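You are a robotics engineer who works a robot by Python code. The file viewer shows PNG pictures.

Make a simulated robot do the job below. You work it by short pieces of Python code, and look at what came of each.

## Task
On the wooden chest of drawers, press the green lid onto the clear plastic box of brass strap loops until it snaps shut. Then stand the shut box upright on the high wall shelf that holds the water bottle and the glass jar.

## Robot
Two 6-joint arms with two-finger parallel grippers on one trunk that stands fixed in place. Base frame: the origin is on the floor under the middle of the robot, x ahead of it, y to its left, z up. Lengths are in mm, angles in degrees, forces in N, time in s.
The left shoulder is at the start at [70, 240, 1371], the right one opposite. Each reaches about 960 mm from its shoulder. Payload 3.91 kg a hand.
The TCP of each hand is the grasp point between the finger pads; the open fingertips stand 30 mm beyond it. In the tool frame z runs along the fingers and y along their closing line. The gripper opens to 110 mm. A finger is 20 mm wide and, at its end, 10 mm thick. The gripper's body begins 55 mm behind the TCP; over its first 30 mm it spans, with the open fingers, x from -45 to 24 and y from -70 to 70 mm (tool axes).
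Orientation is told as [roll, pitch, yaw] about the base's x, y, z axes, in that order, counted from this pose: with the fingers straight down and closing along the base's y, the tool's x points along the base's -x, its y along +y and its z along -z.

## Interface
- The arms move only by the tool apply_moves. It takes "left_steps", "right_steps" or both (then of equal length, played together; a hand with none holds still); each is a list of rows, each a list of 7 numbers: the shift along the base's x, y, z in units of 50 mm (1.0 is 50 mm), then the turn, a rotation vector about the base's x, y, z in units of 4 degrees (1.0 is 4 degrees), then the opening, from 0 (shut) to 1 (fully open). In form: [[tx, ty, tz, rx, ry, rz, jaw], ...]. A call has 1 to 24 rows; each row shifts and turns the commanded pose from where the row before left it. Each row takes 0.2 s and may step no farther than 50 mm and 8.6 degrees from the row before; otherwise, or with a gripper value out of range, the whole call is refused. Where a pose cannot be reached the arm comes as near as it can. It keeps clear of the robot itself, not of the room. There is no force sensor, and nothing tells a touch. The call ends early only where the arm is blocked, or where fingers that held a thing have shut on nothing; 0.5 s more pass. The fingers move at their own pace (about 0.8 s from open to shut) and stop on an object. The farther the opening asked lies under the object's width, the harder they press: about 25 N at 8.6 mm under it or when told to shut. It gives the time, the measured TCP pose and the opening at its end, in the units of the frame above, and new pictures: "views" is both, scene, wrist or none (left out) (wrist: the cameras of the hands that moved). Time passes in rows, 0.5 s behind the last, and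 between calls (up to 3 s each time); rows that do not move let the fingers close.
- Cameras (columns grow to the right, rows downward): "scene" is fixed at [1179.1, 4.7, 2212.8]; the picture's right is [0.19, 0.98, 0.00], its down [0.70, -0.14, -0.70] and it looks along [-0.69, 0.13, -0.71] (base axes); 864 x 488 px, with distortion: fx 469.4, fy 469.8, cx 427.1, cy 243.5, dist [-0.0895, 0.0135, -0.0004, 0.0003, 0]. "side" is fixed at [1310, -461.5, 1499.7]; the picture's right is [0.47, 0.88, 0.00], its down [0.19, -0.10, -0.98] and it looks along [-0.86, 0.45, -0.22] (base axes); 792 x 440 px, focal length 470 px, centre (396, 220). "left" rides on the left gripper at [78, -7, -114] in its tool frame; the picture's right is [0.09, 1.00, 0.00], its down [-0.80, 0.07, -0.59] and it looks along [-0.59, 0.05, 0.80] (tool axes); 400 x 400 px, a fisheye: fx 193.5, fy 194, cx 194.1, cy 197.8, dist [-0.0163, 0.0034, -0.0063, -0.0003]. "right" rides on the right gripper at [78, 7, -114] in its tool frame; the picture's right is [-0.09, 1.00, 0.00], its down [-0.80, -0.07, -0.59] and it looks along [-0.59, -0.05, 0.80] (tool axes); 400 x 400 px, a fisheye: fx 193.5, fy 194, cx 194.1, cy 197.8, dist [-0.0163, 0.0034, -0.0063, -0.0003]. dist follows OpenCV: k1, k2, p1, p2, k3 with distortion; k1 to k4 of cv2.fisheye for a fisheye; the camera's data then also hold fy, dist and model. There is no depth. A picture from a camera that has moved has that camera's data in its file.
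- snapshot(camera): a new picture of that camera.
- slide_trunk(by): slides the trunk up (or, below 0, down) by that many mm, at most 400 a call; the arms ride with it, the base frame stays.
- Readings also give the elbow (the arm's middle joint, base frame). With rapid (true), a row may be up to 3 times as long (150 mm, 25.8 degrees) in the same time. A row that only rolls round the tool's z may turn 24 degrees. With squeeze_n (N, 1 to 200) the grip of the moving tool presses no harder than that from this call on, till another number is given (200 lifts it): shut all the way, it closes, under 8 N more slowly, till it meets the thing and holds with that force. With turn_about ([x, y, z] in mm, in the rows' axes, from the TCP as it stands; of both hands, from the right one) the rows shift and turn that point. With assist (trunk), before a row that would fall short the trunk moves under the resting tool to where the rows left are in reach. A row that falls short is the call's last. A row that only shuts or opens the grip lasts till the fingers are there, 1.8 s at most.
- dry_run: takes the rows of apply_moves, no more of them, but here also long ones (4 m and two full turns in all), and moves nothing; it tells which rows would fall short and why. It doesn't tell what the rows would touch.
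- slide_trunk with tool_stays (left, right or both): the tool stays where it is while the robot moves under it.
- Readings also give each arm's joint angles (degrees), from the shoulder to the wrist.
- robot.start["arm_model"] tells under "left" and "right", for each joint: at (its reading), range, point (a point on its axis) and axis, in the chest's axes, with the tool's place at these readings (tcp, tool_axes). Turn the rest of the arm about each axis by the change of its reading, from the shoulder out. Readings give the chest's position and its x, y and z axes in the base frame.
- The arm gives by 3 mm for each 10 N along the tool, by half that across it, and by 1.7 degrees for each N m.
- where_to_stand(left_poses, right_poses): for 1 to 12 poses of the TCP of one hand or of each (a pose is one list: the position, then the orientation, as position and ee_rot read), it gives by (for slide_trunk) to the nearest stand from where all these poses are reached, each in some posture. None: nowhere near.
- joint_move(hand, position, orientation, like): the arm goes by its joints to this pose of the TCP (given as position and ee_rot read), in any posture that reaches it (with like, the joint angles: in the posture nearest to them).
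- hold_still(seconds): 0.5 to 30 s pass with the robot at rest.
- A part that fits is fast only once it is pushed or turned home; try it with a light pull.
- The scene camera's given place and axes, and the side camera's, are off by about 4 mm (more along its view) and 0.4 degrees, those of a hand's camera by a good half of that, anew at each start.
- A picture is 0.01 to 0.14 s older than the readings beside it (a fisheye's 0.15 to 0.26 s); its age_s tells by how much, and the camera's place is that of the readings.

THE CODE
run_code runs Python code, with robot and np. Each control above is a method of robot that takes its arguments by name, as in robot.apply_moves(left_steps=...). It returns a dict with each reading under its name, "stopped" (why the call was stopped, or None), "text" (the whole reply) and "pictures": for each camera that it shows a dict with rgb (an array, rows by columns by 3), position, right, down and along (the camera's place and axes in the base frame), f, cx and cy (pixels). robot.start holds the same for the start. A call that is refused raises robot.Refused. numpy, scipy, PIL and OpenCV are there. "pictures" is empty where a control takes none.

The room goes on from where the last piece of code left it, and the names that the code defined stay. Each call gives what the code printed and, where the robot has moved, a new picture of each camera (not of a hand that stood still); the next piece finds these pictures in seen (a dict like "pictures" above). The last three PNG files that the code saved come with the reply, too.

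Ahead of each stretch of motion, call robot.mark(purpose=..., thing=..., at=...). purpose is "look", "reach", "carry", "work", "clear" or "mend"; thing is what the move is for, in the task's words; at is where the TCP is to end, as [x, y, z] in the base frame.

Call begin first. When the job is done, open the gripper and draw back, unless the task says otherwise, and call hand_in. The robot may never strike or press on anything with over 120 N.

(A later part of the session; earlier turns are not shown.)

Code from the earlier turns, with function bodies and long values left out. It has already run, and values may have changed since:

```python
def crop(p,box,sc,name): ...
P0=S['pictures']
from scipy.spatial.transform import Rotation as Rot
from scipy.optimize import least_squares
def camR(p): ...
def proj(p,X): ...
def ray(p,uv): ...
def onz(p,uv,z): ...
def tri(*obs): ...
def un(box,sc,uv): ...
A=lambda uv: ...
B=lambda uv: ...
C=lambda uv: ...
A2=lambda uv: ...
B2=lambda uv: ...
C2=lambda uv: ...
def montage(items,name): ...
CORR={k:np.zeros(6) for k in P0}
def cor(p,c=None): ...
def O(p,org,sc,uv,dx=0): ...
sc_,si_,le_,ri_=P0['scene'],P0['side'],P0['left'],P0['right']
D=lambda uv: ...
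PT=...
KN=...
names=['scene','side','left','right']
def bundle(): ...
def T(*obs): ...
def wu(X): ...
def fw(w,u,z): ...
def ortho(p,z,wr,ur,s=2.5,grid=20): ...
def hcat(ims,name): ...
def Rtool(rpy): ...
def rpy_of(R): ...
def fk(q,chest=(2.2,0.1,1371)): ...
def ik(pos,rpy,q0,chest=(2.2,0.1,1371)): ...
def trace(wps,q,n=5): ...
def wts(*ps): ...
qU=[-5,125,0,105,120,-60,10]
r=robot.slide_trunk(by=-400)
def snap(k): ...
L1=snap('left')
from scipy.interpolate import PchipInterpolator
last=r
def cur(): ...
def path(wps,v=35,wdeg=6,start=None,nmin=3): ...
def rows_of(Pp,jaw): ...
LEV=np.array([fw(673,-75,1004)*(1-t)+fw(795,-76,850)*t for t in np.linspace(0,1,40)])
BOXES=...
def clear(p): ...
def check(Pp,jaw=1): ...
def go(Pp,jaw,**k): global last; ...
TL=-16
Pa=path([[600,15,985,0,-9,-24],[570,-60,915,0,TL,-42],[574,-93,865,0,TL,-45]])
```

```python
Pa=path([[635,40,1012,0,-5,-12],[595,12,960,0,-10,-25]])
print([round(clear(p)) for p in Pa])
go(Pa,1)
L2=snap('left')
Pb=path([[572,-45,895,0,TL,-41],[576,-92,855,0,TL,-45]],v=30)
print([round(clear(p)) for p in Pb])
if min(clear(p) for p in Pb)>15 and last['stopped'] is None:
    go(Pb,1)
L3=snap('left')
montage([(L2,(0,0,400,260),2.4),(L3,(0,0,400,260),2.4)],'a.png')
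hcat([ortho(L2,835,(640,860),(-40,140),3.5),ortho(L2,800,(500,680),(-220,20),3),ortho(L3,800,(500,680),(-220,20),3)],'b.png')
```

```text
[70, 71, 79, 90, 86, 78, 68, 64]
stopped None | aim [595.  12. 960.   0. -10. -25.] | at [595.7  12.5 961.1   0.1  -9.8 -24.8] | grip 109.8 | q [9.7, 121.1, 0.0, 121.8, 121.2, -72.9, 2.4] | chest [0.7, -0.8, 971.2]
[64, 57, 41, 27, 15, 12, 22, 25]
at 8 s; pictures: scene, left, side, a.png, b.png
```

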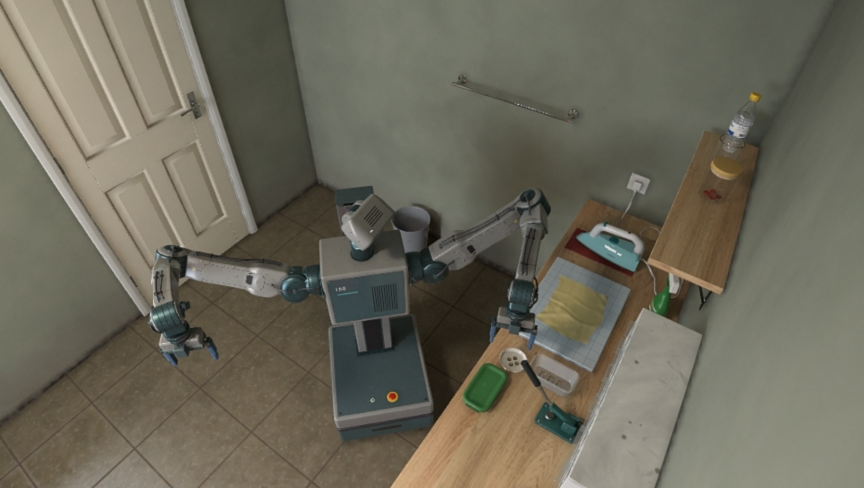

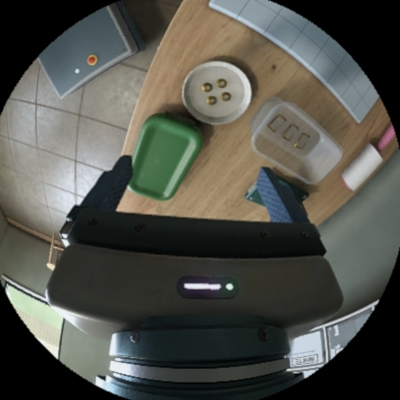

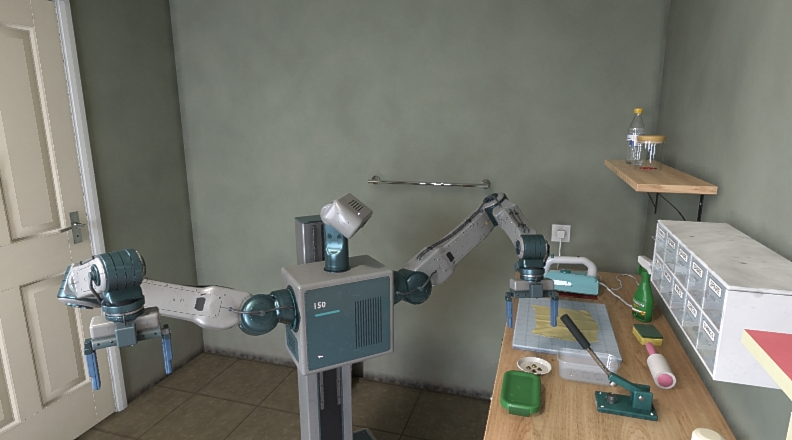

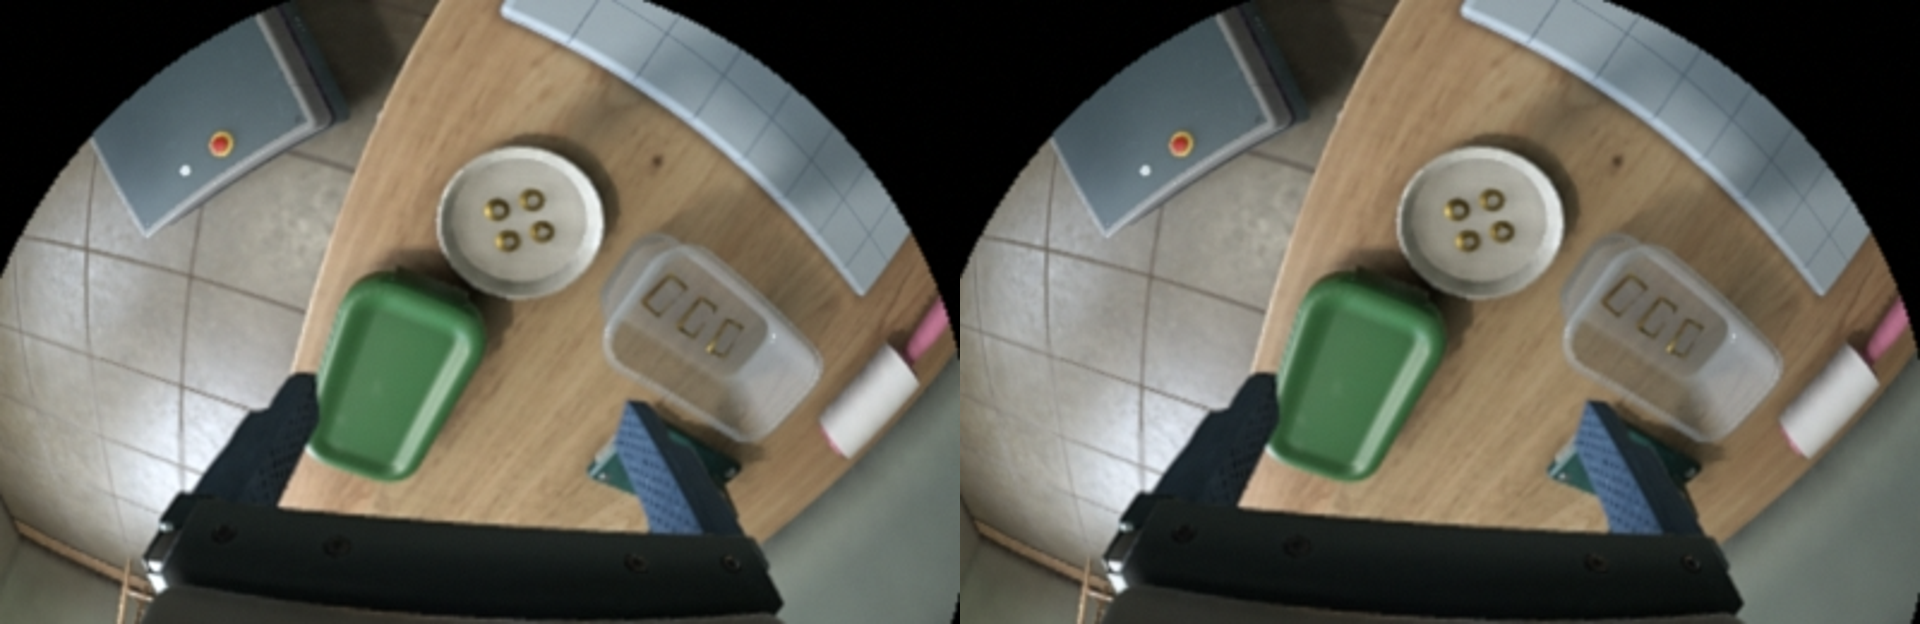

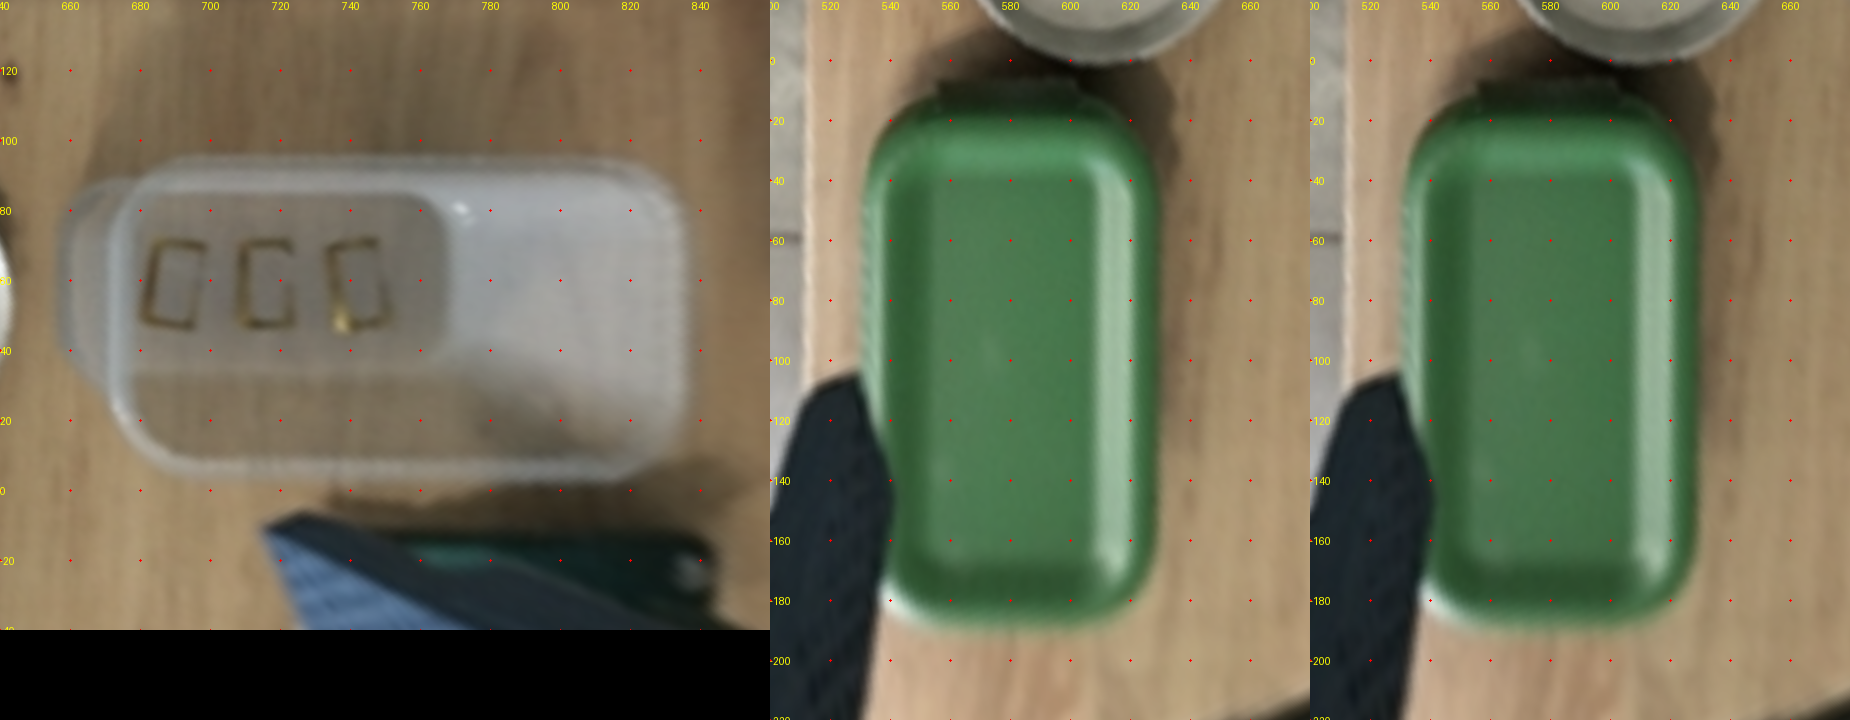

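```python
E1=lambda uv:(L1,un((0,0),3.5,uv)); E2=lambda uv:(L2,un((0,0),2.4,uv))
PT['knot']+=[E1((744,280)),E2((657,160.5))]
PT['led']+=[E1((291.5,161)),E2((185,170.5))]
PT['estop']+=[E1((345,149)),E2((221,144))]
PT['bs']+=[E1((441,161))]
PT['mat1']+=[E1((969,500)),E2((863,294))]
PT['mat2']=PT['mat2'][:2]+[E1((656,96)),E2((503,11))]
PT['s1']+=[E1((648,589))];PT['s2']+=[E1((583,637))]
PT['dish']+=[E1((580,298)),E2((521,222))]
for i,(a,b) in enumerate([((561,280),(497,210)),((599,280),(532,200)),((560,314),(508,241)),((596,315),(542,231.5))]): PT['ey%d'%i]=[E1(a),E2(b)]
PT['loop']=[E1((741,466)),E2((696,319))]
HP=[P0['left'],L1,L2]
for p in HP: p['d']=np.zeros(6)
_cor0=cor
def cor(p,c=None,d=None):
    c=CORR[p['name']] if c is None else c
    return _cor0(p,c+(p.get('d',0) if d is None else d))
def bundle(show=True):
    keys=list(PT);nh=len(HP);o=24+6*nh
    X0=np.concatenate([tri(*[(cor(p),uv) for p,uv in PT[k]])[0] for k in keys])
    def res(v):
        c={n:v[6*i:6*i+6] for i,n in enumerate(names)};r=[];cache={}
        dd={id(p):v[24+6*i:30+6*i] for i,p in enumerate(HP)}
        def g(p):
            if id(p) not in cache: cache[id(p)]=cor(p,c[p['name']],dd.get(id(p)))
            return cache[id(p)]
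        for n in names:
            s=np.array([3,3,5,.3,.3,.3]) if n in('scene','side') else np.array([1.7,1.7,2.5,.17,.17,.17])
            r+=list(c[n]/s)
        for d in dd.values(): r+=list(d/np.array([.5,.5,.5,.08,.08,.08]))
        for j,k in enumerate(keys):
            X=v[o+3*j:o+3+3*j]
            for p,uv in PT[k]: r+=list((proj(g(p),X)[0]-uv)/0.3)
        for X,(p,uv) in KN: r+=list((proj(g(p),X)[0]-uv)/0.6)
        return np.array(r)
    s=least_squares(res,np.concatenate([CORR[n] for n in names]+[p['d'] for p in HP]+[X0]),loss='soft_l1')
    for i,n in enumerate(names): CORR[n]=s.x[6*i:6*i+6]; print(n,np.round(CORR[n],2).tolist())
    for i,p in enumerate(HP): p['d']=s.x[24+6*i:30+6*i];print('d',np.round(p['d'],2).tolist())
    out={}
    for j,k in enumerate(keys):
        X=s.x[o+3*j:o+3+3*j];out[k]=X
        if show: print(k,wu(X),[np.round(proj(cor(p),X)[0]-uv,1).tolist() for p,uv in PT[k]])
    print([np.round(proj(cor(p),X)[0]-uv,1).tolist() for X,(p,uv) in KN])
    return out
XX=bundle()
hcat([ortho(p,838,(655,850),(-15,115),4.5) for p in (L1,L2)],'a.png')
hcat([ortho(p,838,(655,850),(-15,115),4.5) for p in (sc_,si_)],'b.png')
S2=snap('side');crop(S2,(480,220,640,430),5,'c.png')
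```

```text
scene [0.91, -2.72, -2.08, -0.18, -0.01, 0.26]
side [0.01, -0.42, -0.76, -0.07, 0.1, -0.39]
left [-0.78, 1.86, 0.18, 0.05, 0.07, 0.09]
right [0.12, -0.54, -1.03, -0.11, -0.16, -0.02]
d [0.04, 0.13, -0.11, -0.02, 0.02, -0.03]
d [0.15, 0.28, -0.33, 0.02, -0.02, 0.0]
d [-0.28, -0.3, 0.65, 0.0, 0.02, 0.06]
knot [662.6 121.4 779.4] [[0.1, -0.1], [-0.0, -0.1], [0.2, 0.0], [0.1, 0.2], [-0.4, -0.0]]
mat1 [856.7 156.1 792.1] [[-0.1, -0.1], [-0.2, -0.1], [0.1, 0.2], [0.4, 0.4], [-0.7, -0.1]]
mat2 [543.  156.6 790.4] [[0.1, 0.1], [0.4, 0.1], [-0.1, -0.6], [0.0, 0.0]]
lever [ 673.3  -75.8 1004.4] [[0.0, -0.2], [0.1, -0.0], [-0.1, 0.1], [-0.7, -0.3]]
s1 [776.4 -48.3 792. ] [[-0.1, 0.2], [-0.1, -0.1], [0.2, 0.2], [0.1, -0.1]]
s2 [ 776.1 -107.7  791. ] [[-0.1, -0.2], [-0.1, 0.2], [0.6, 0.2], [0.1, 0.1]]
s3 [ 886.6 -107.6  792.2] [[0.0, -0.1], [-0.0, 0.1], [0.0, 0.1]]
dish [609.9  45.  792.1] [[-0.1, 0.2], [0.1, -0.1], [-0.0, -0.0], [-0.4, -0.2], [-0.2, -0.2], [0.2, 0.0]]
sh1 [ 860.5  216.7 1308. ] [[-0.1, -0.1], [0.3, -0.0], [-0.0, -0.1]]
sh2 [1056.8  214.6 1307.8] [[0.3, -0.0], [-0.4, 0.2], [-0.1, 0.1]]
sh3 [ 860.7  215.7 1286.6] [[-0.5, 0.0], [0.3, -0.0], [0.1, -0.0]]
sh4 [ 860.7 1013.6 1306. ] [[-0.1, -0.1], [0.2, 0.1]]
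cap [ 961.2  933.8 1515.9] [[0.2, 0.1], [-0.3, -0.1]]
jar [ 955.2  594.2 1427.6] [[0.1, 0.1], [-0.1, -0.0]]
led [ 100.2 -166.2  262.9] [[0.1, 0.1], [-0.1, -0.2], [0.1, -0.2], [-0.2, 0.1], [0.1, -0.1]]
estop [ 163.4 -102.6  260.7] [[0.0, -0.0], [-0.2, -0.1], [-0.0, -0.1], [0.1, 0.2], [0.1, 0.1]]
bs [294.  -26.9 260. ] [[-0.1, 0.2], [-0.0, -0.0], [0.2, 0.1], [-0.0, -0.2]]
bs2 [  24.6 -296.   261.8] [[0.0, -0.0], [-0.1, 0.1]]
cab1 [ 900.3  110.6 1226.8] [[-0.1, -0.1], [0.2, 0.0]]
ey0 [594.7  44.1 787.4] [[0.2, -0.1], [-0.1, 0.1]]
ey1 [609.5  59.5 788.4] [[-0.0, 0.0], [0.0, -0.0]]
ey2 [609.4  29.7 787.8] [[-0.0, 0.0], [0.0, -0.0]]
ey3 [624.1  44.7 788.8] [[0.1, -0.1], [-0.1, 0.1]]
loop [750.4  47.9 785.3] [[-0.3, 0.2], [0.2, -0.2]]
[[0.8, -0.0], [0.7, 0.3], [-0.0, 0.0], [-0.2, -0.0], [-0.4, 0.1], [-0.7, -0.2], [0.2, 0.1], [-0.4, -0.4]]
at 8 s; pictures: a.png, b.png, c.png
```

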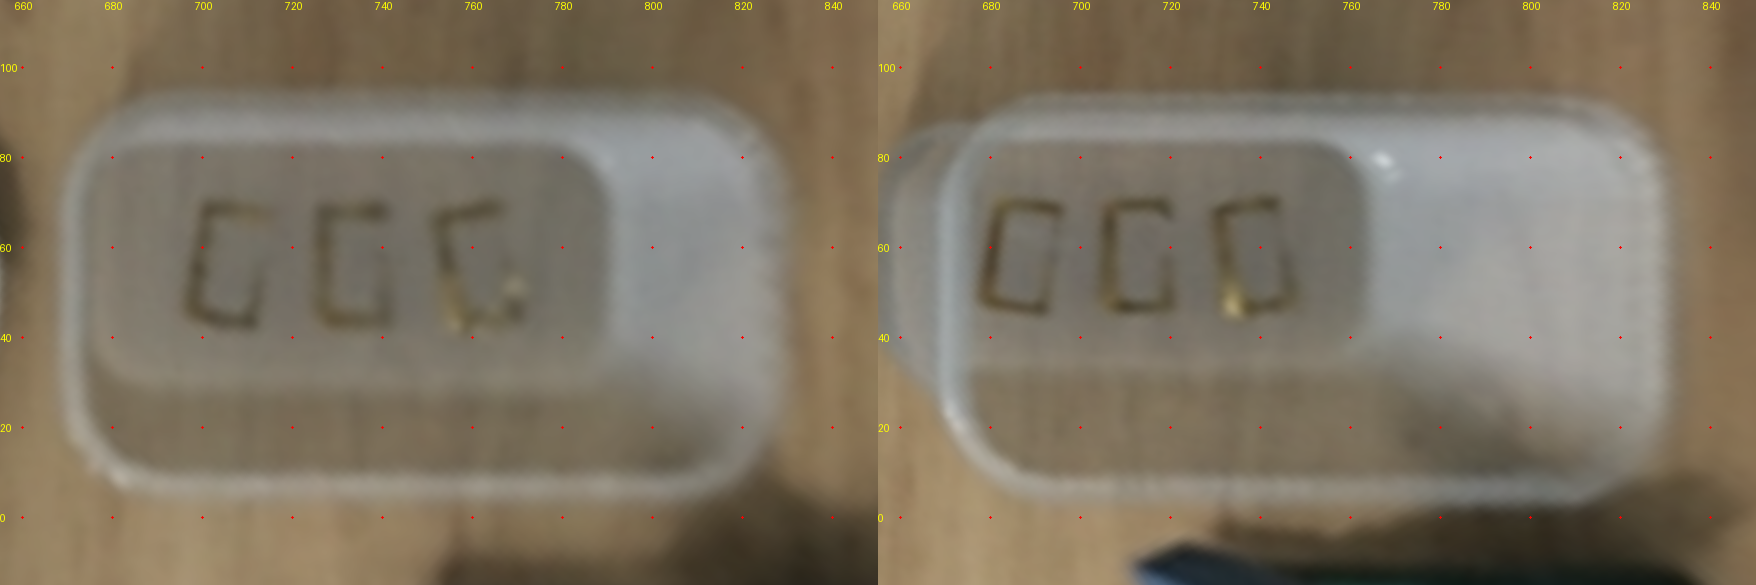

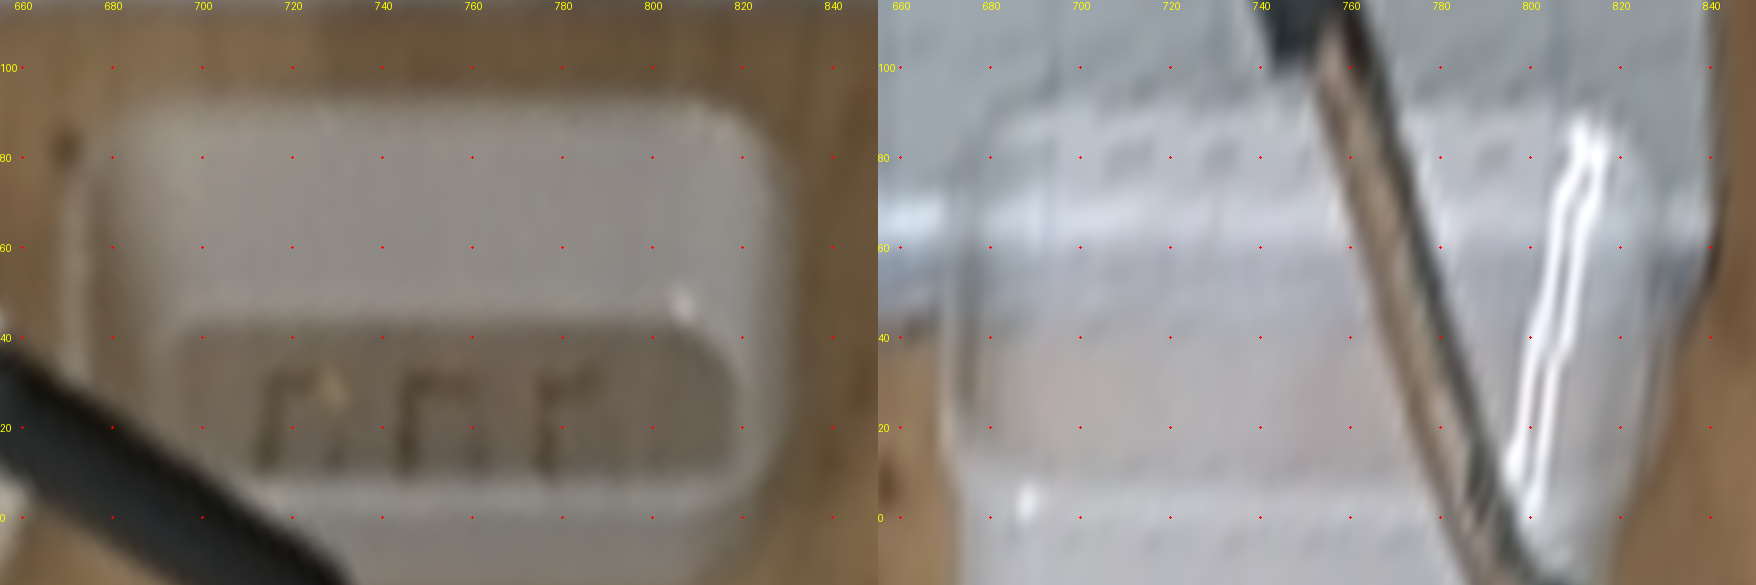

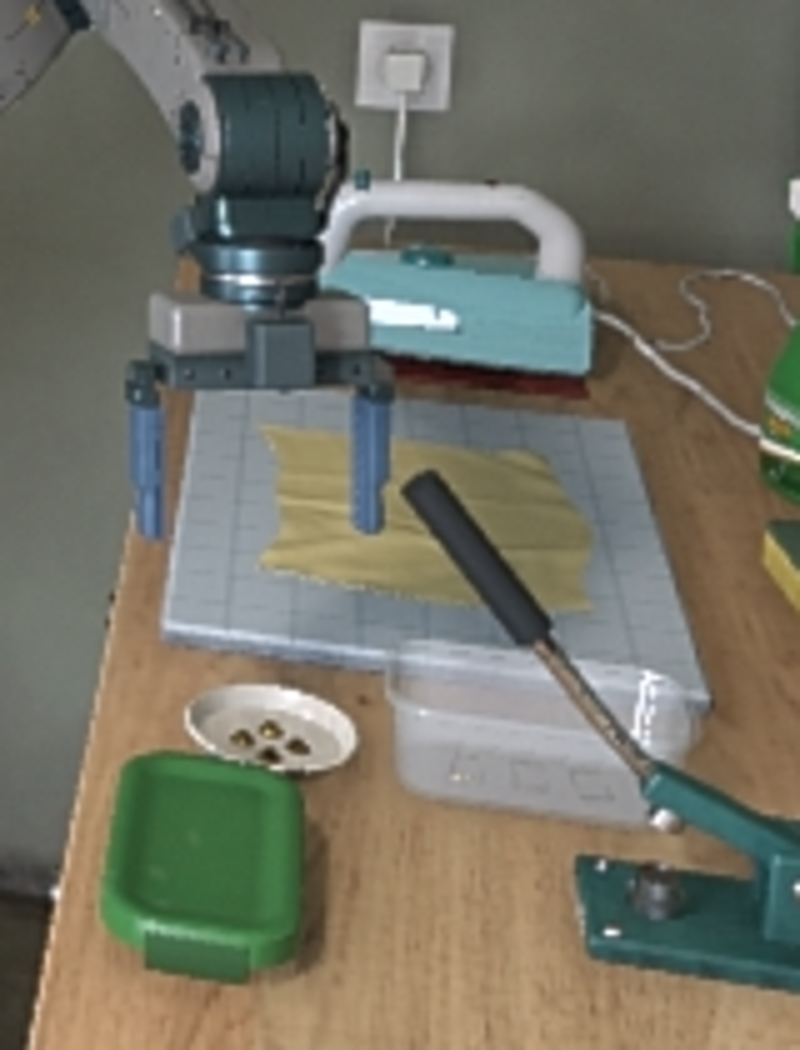

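```python
BOXES[2]=((-47,-68,-112),(30,68,-85))
Pb=path([[568,-42,895,0,TL,-41],[577,-90,852,0,TL,-45]],v=30)
print([round(clear(p)) for p in Pb])
assert min(clear(p) for p in Pb)>15
go(Pb,1)
L3=snap('left');S3=snap('side')
montage([(L3,(0,0,400,260),3),(S3,(480,270,640,430),4.8)],'a.png')
hcat([ortho(p,798,(515,645),(-205,5),4.5) for p in (L1,L2,L3)],'b.png')
```

```text
[64, 58, 43, 33, 27, 25, 31, 27]
stopped None | aim [577. -90. 852.   0. -16. -45.] | at [576.2 -90.1 852.4  -0.2 -16.3 -44.9] | grip 109.8 | q [-17.2, 139.6, 0.0, 125.0, 132.6, -33.2, -21.4] | chest [1.0, -1.0, 971.2]
at 10 s; pictures: scene, left, side, a.png, b.png
```

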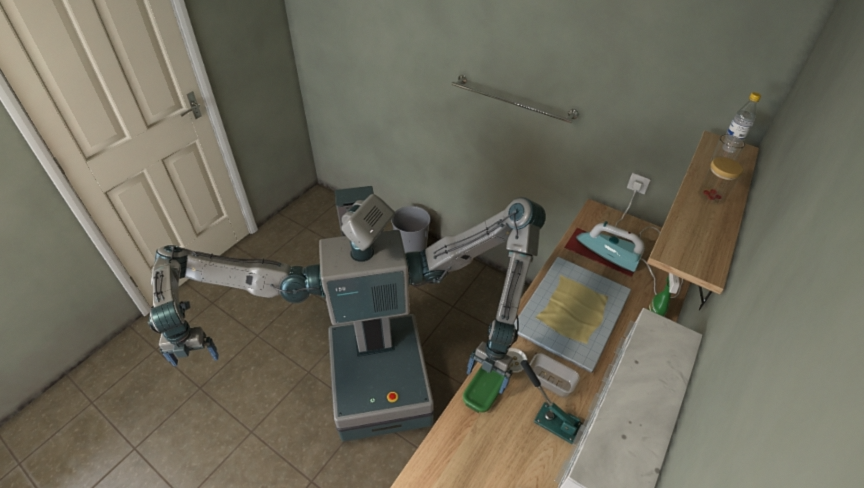

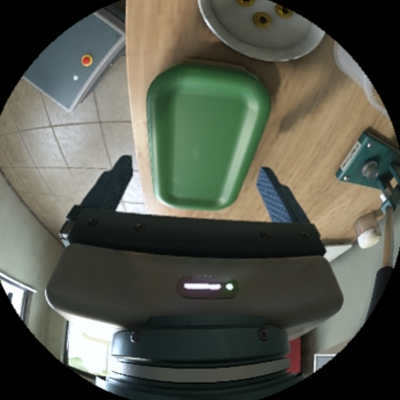

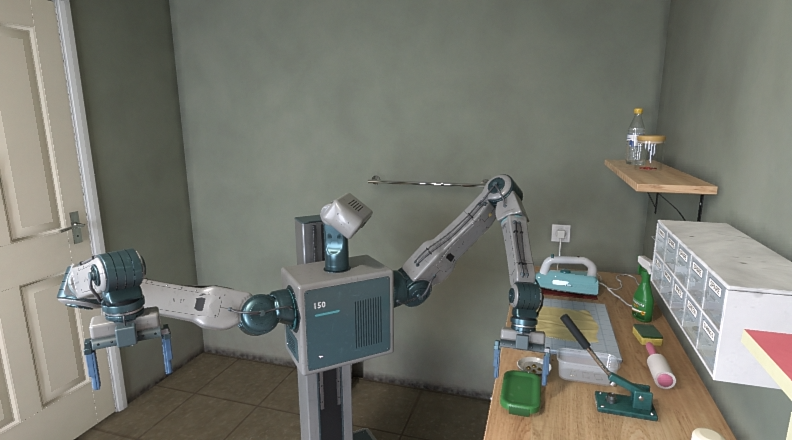

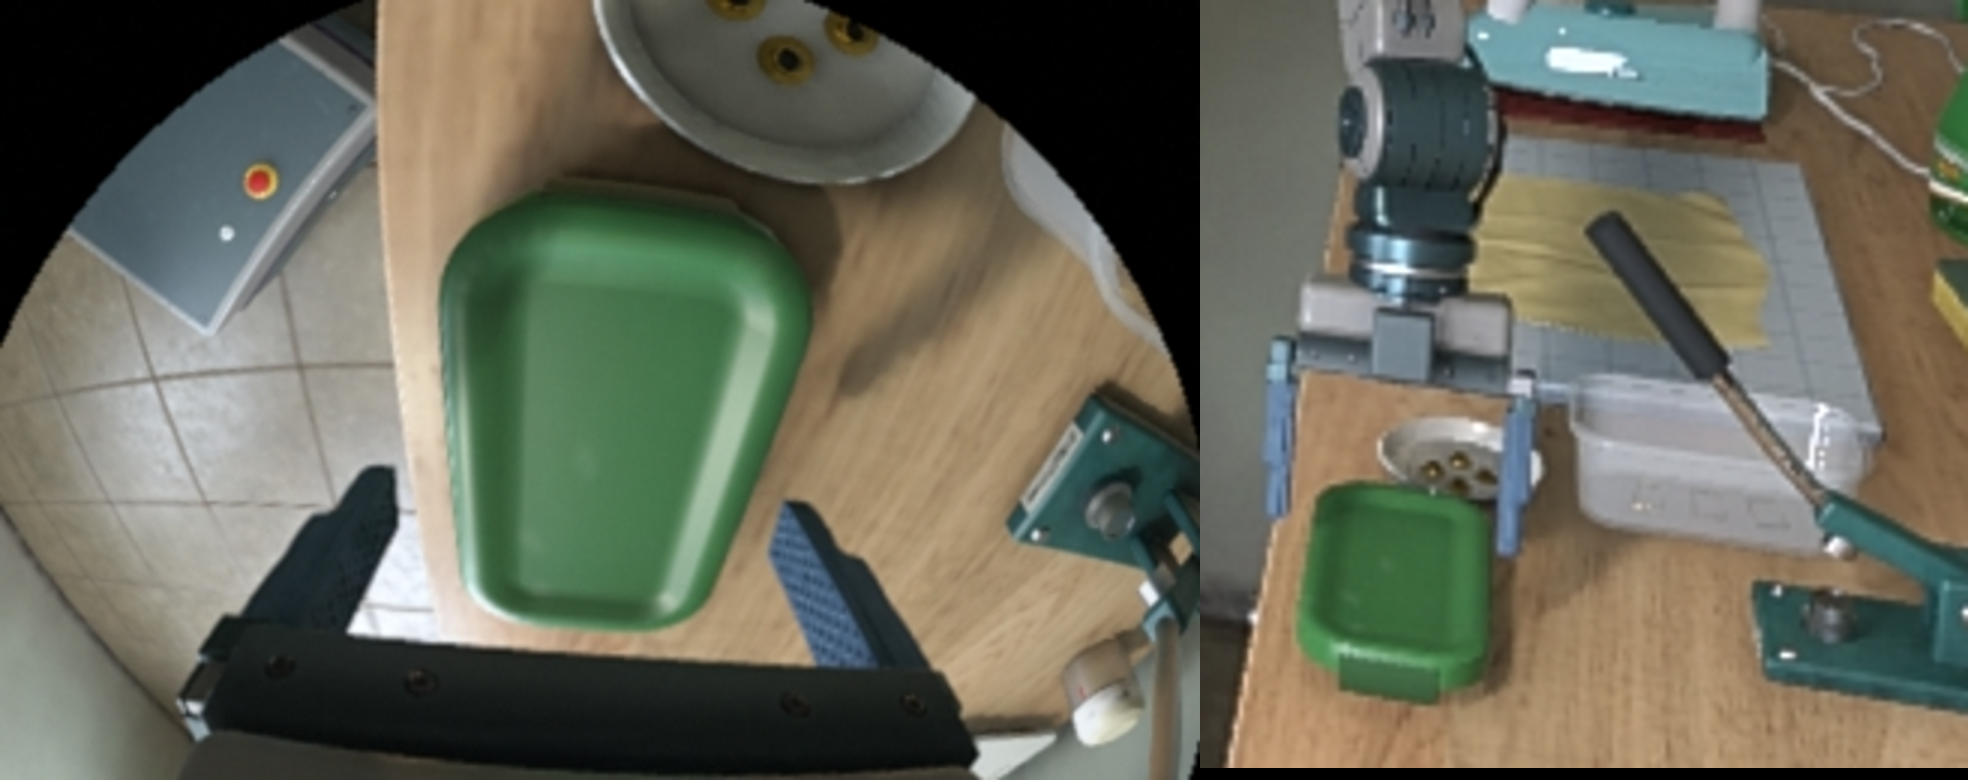

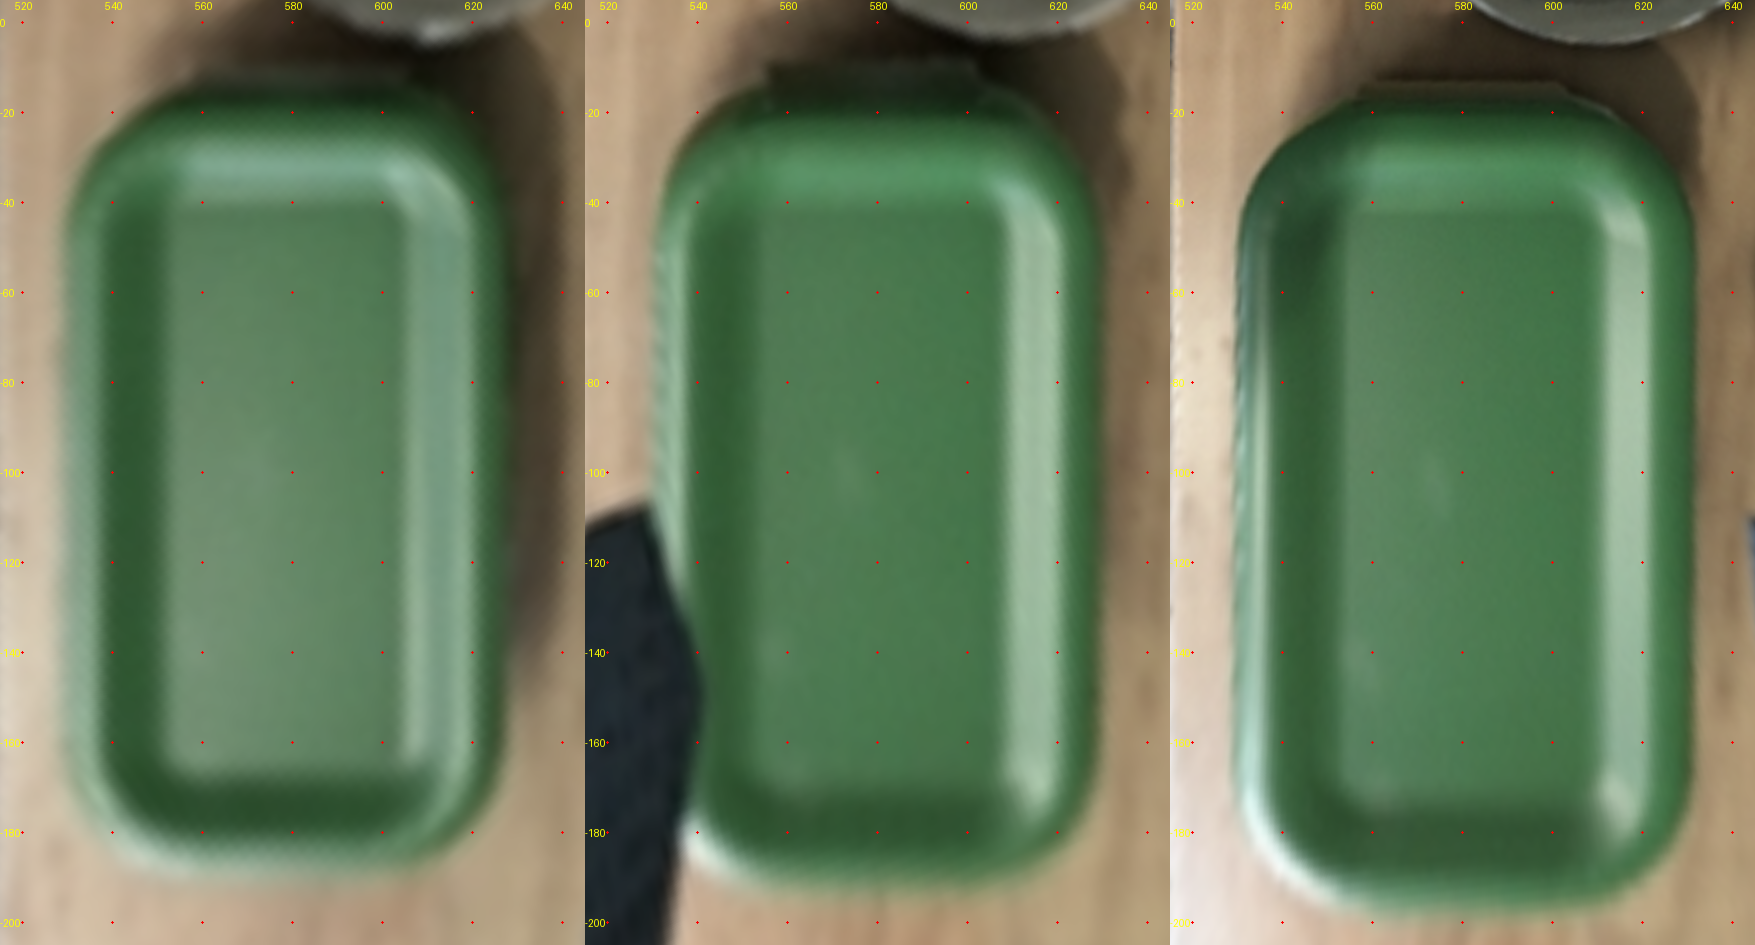

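```python
E3=lambda uv:(L3,un((0,0),3,uv))
L3['d']=np.zeros(6);HP.append(L3)
PT['led']+=[E3((226.5,233))];PT['estop']+=[E3((260.5,181))];PT['bs']+=[E3((354,107))]
PT['s1']+=[E3((1110,435))];PT['s2']+=[E3((1040,534))]
PT['ey2']+=[E3((788,60))];PT['ey3']+=[E3((853,32))]
PT['spot']=[A((265,384)),B((195,436)),E2((378,387)),E3((585,462))]
XX=bundle()
hcat([ortho(p,803,(515,645),(-205,5),4.5) for p in (L1,L2,L3)],'b.png')
hcat([ortho(p,803,(515,645),(-230,5),4) for p in (sc_,si_,ri_)],'a.png')
```

```text
scene [1.09, -3.43, -0.96, -0.14, 0.02, 0.27]
side [0.18, -0.78, -0.23, -0.07, 0.12, -0.37]
left [-1.53, 1.95, 0.91, 0.1, 0.12, 0.12]
right [0.14, -0.41, -0.9, -0.06, -0.17, -0.03]
d [0.11, 0.11, -0.27, -0.04, -0.01, -0.05]
d [0.12, 0.53, -0.31, 0.02, -0.04, 0.01]
d [-0.27, 0.08, 0.39, 0.05, 0.03, 0.01]
d [-0.08, -0.95, 0.26, -0.0, 0.04, 0.06]
knot [662.2 119.9 780.6] [[0.0, -0.1], [-0.0, -0.0], [0.2, -0.0], [0.1, 0.1], [-0.1, 0.0]]
mat1 [855.9 154.7 793.3] [[-0.1, -0.1], [-0.2, -0.0], [0.1, 0.2], [0.5, 0.4], [-0.4, -0.1]]
mat2 [542.9 154.9 791.7] [[0.1, 0.1], [0.5, 0.1], [-0.3, -0.9], [0.1, -0.0]]
lever [ 673.   -76.7 1005.4] [[0.0, -0.1], [0.2, -0.0], [-0.1, 0.1], [-0.7, -0.3]]
s1 [776.1 -48.7 793.1] [[0.0, 0.1], [-0.0, -0.1], [0.3, 0.2], [0.3, -0.3], [-0.1, 0.1]]
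s2 [ 775.9 -108.4  793. ] [[0.0, -0.3], [0.0, -0.0], [0.7, 0.3], [0.1, 0.3], [-0.4, -0.1]]
s3 [ 886.  -108.4  793.5] [[0.0, -0.1], [-0.0, 0.1], [0.0, 0.1]]
dish [609.6  43.8 793.3] [[-0.1, 0.2], [0.1, -0.1], [-0.0, -0.1], [-0.5, -0.2], [-0.3, -0.4], [0.4, 0.1]]
sh1 [ 859.5  215.3 1308.6] [[-0.2, -0.0], [0.3, -0.0], [0.0, -0.1]]
sh2 [1055.4  213.2 1308.4] [[0.2, 0.0], [-0.5, 0.2], [-0.0, 0.2]]
sh3 [ 859.7  214.2 1287.3] [[-0.6, 0.0], [0.3, -0.0], [0.1, -0.0]]
sh4 [ 859.4 1009.6 1306.7] [[-0.1, -0.1], [0.2, 0.1]]
cap [ 959.6  930.1 1516.2] [[0.1, 0.1], [-0.3, -0.1]]
jar [ 953.8  591.8 1428.1] [[0.1, 0.1], [-0.1, -0.0]]
led [ 100.9 -167.7  265. ] [[0.1, 0.1], [-0.1, -0.1], [0.1, -0.2], [-0.3, 0.0], [0.1, -0.0], [0.0, -0.0]]
estop [ 164.  -104.2  262.7] [[0.0, -0.0], [-0.2, -0.1], [-0.0, -0.1], [0.0, 0.1], [0.1, 0.1], [0.0, -0.0]]
bs [294.5 -27.9 260.7] [[0.0, 0.2], [0.1, -0.1], [0.1, 0.0], [0.2, -0.3], [-0.1, 0.3]]
bs2 [  25.4 -297.2  263.3] [[0.1, -0.1], [-0.1, 0.1]]
cab1 [ 899.4  109.7 1227.5] [[-0.1, -0.1], [0.2, 0.0]]
ey0 [594.6  42.3 785.6] [[0.1, -0.1], [-0.1, 0.1]]
ey1 [609.5  57.8 786.8] [[-0.0, 0.0], [0.0, -0.0]]
ey2 [609.6  27.5 785.3] [[-0.0, 0.2], [0.0, 0.0], [-0.0, -0.1]]
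ey3 [624.6  42.3 784.9] [[0.1, 0.2], [-0.2, 0.1], [-0.0, -0.1]]
loop [750.4  46.2 785. ] [[-0.4, 0.2], [0.2, -0.2]]
spot [572.6 -98.  803.4] [[0.0, 0.0], [-0.4, -0.0], [-0.7, 0.1], [0.3, -0.1]]
[[1.1, -0.0], [1.0, 0.2], [-0.1, -0.0], [-0.3, -0.1], [-0.2, 0.2], [-0.5, -0.0], [0.1, 0.1], [-0.4, -0.3]]
at 10 s; pictures: b.png, a.png
```

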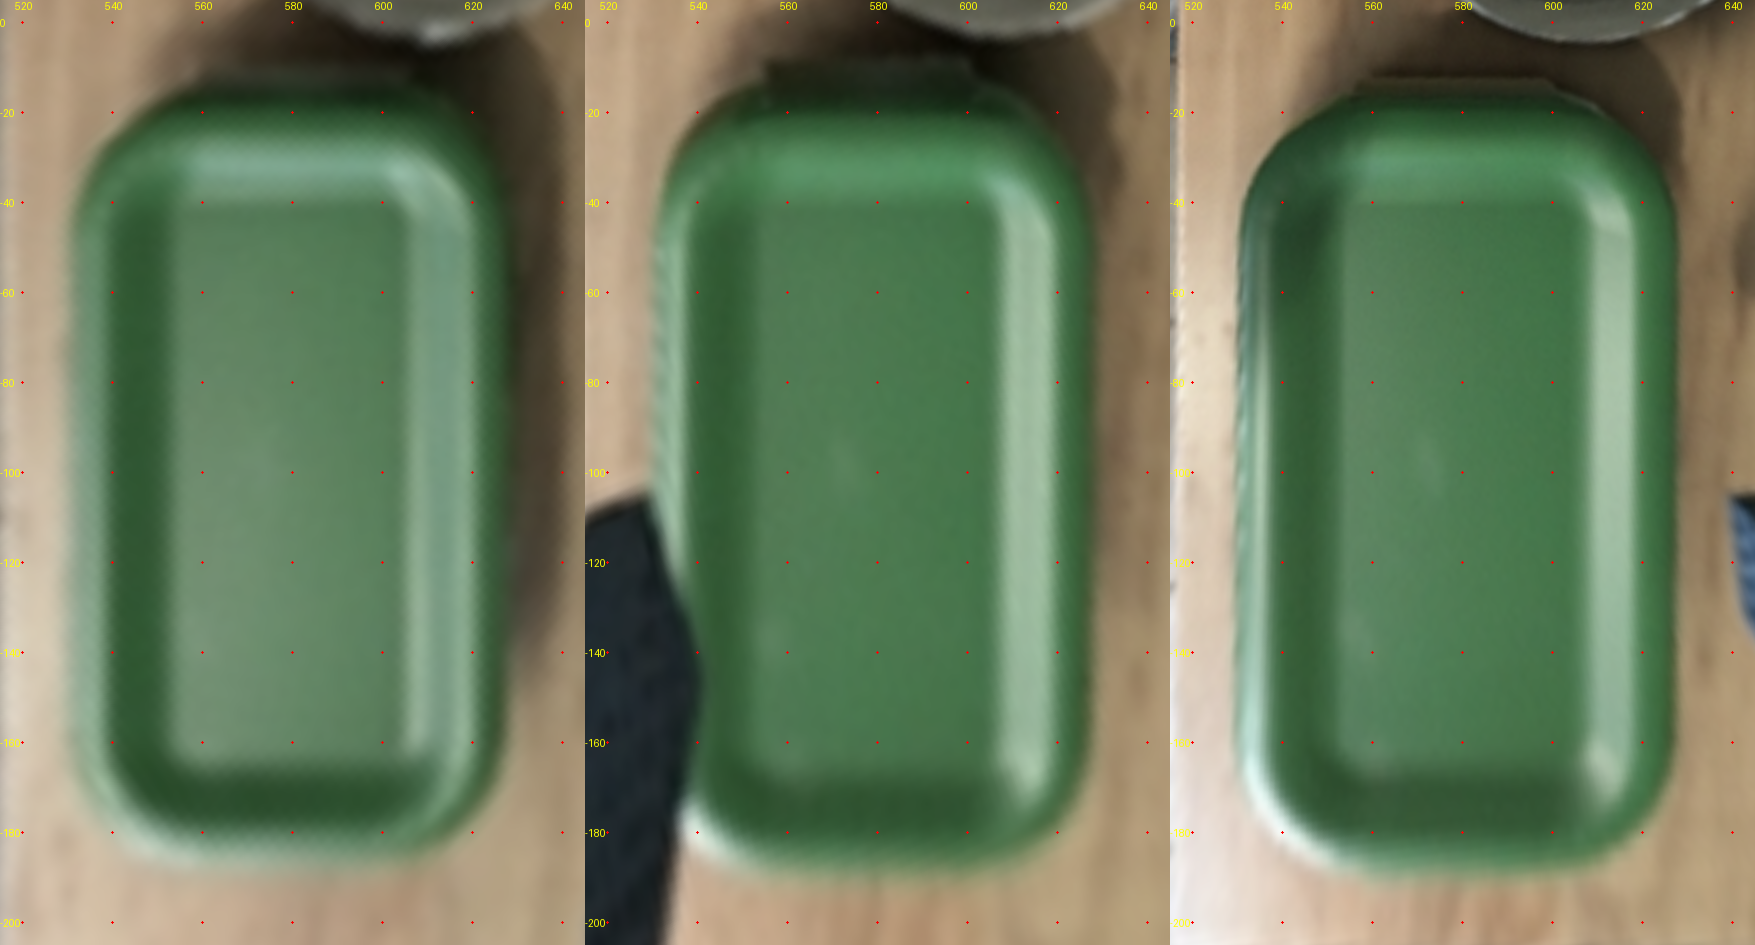

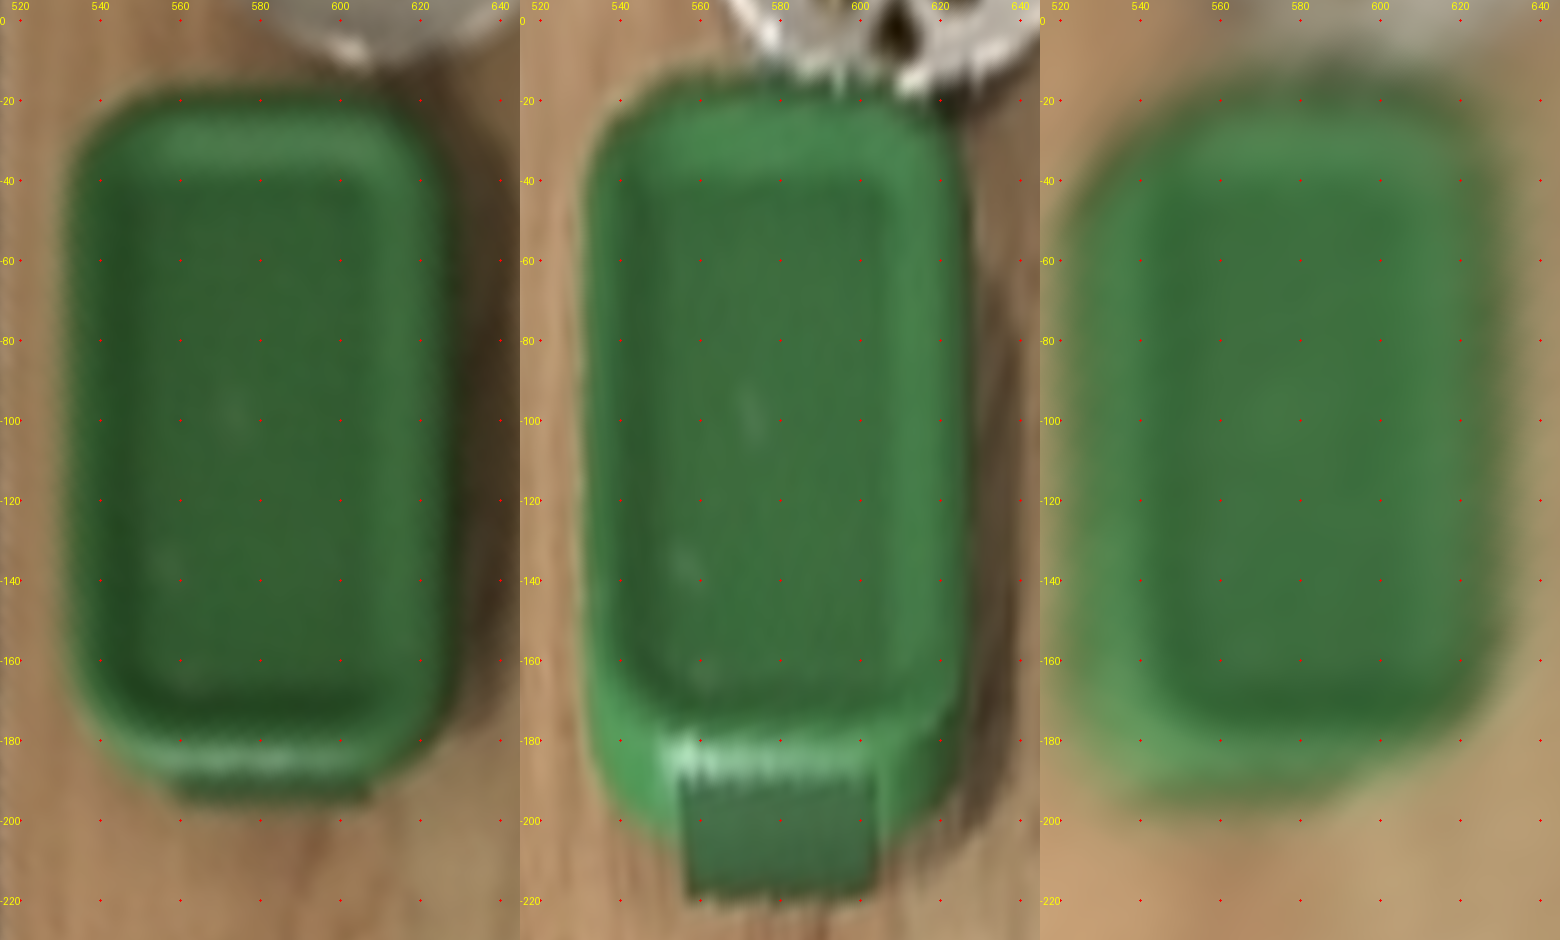

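```python
robot.mark(purpose="reach",thing="green lid",at=[float(x) for x in fw(579,-97.5,815)])
Pc=path([[578.6,-94,832,0,TL,-45.1],[579,-97.5,815,0,TL,-45.2]],v=14)
print([round(clear(p)) for p in Pc])
Pc=np.vstack([Pc,Pc[-1],Pc[-1]])
go(Pc,[1]*(len(Pc)-2)+[0])
G=cur()
L4=snap('left');S4=snap('side')
montage([(L4,(0,0,400,260),3),(S4,(480,270,640,430),4.8)],'a.png')
hcat([ortho(L4,803,(515,645),(-205,5),4.5),ortho(L1,839,(655,850),(-15,115),3.5),ortho(L2,839,(655,850),(-15,115),3.5)],'b.png')
```

```text
[28, 26, 22, 20, 19, 19]
stopped None | aim [579.  -97.5 815.    0.  -16.  -45.2] | at [578.9 -97.5 812.4   0.2 -15.8 -45.4] | grip 96.9 | q [-23.9, 141.6, 0.0, 124.8, 129.8, -26.9, -20.0] | chest [1.2, -1.2, 971.1]
at 13 s; pictures: scene, left, side, a.png, b.png
```

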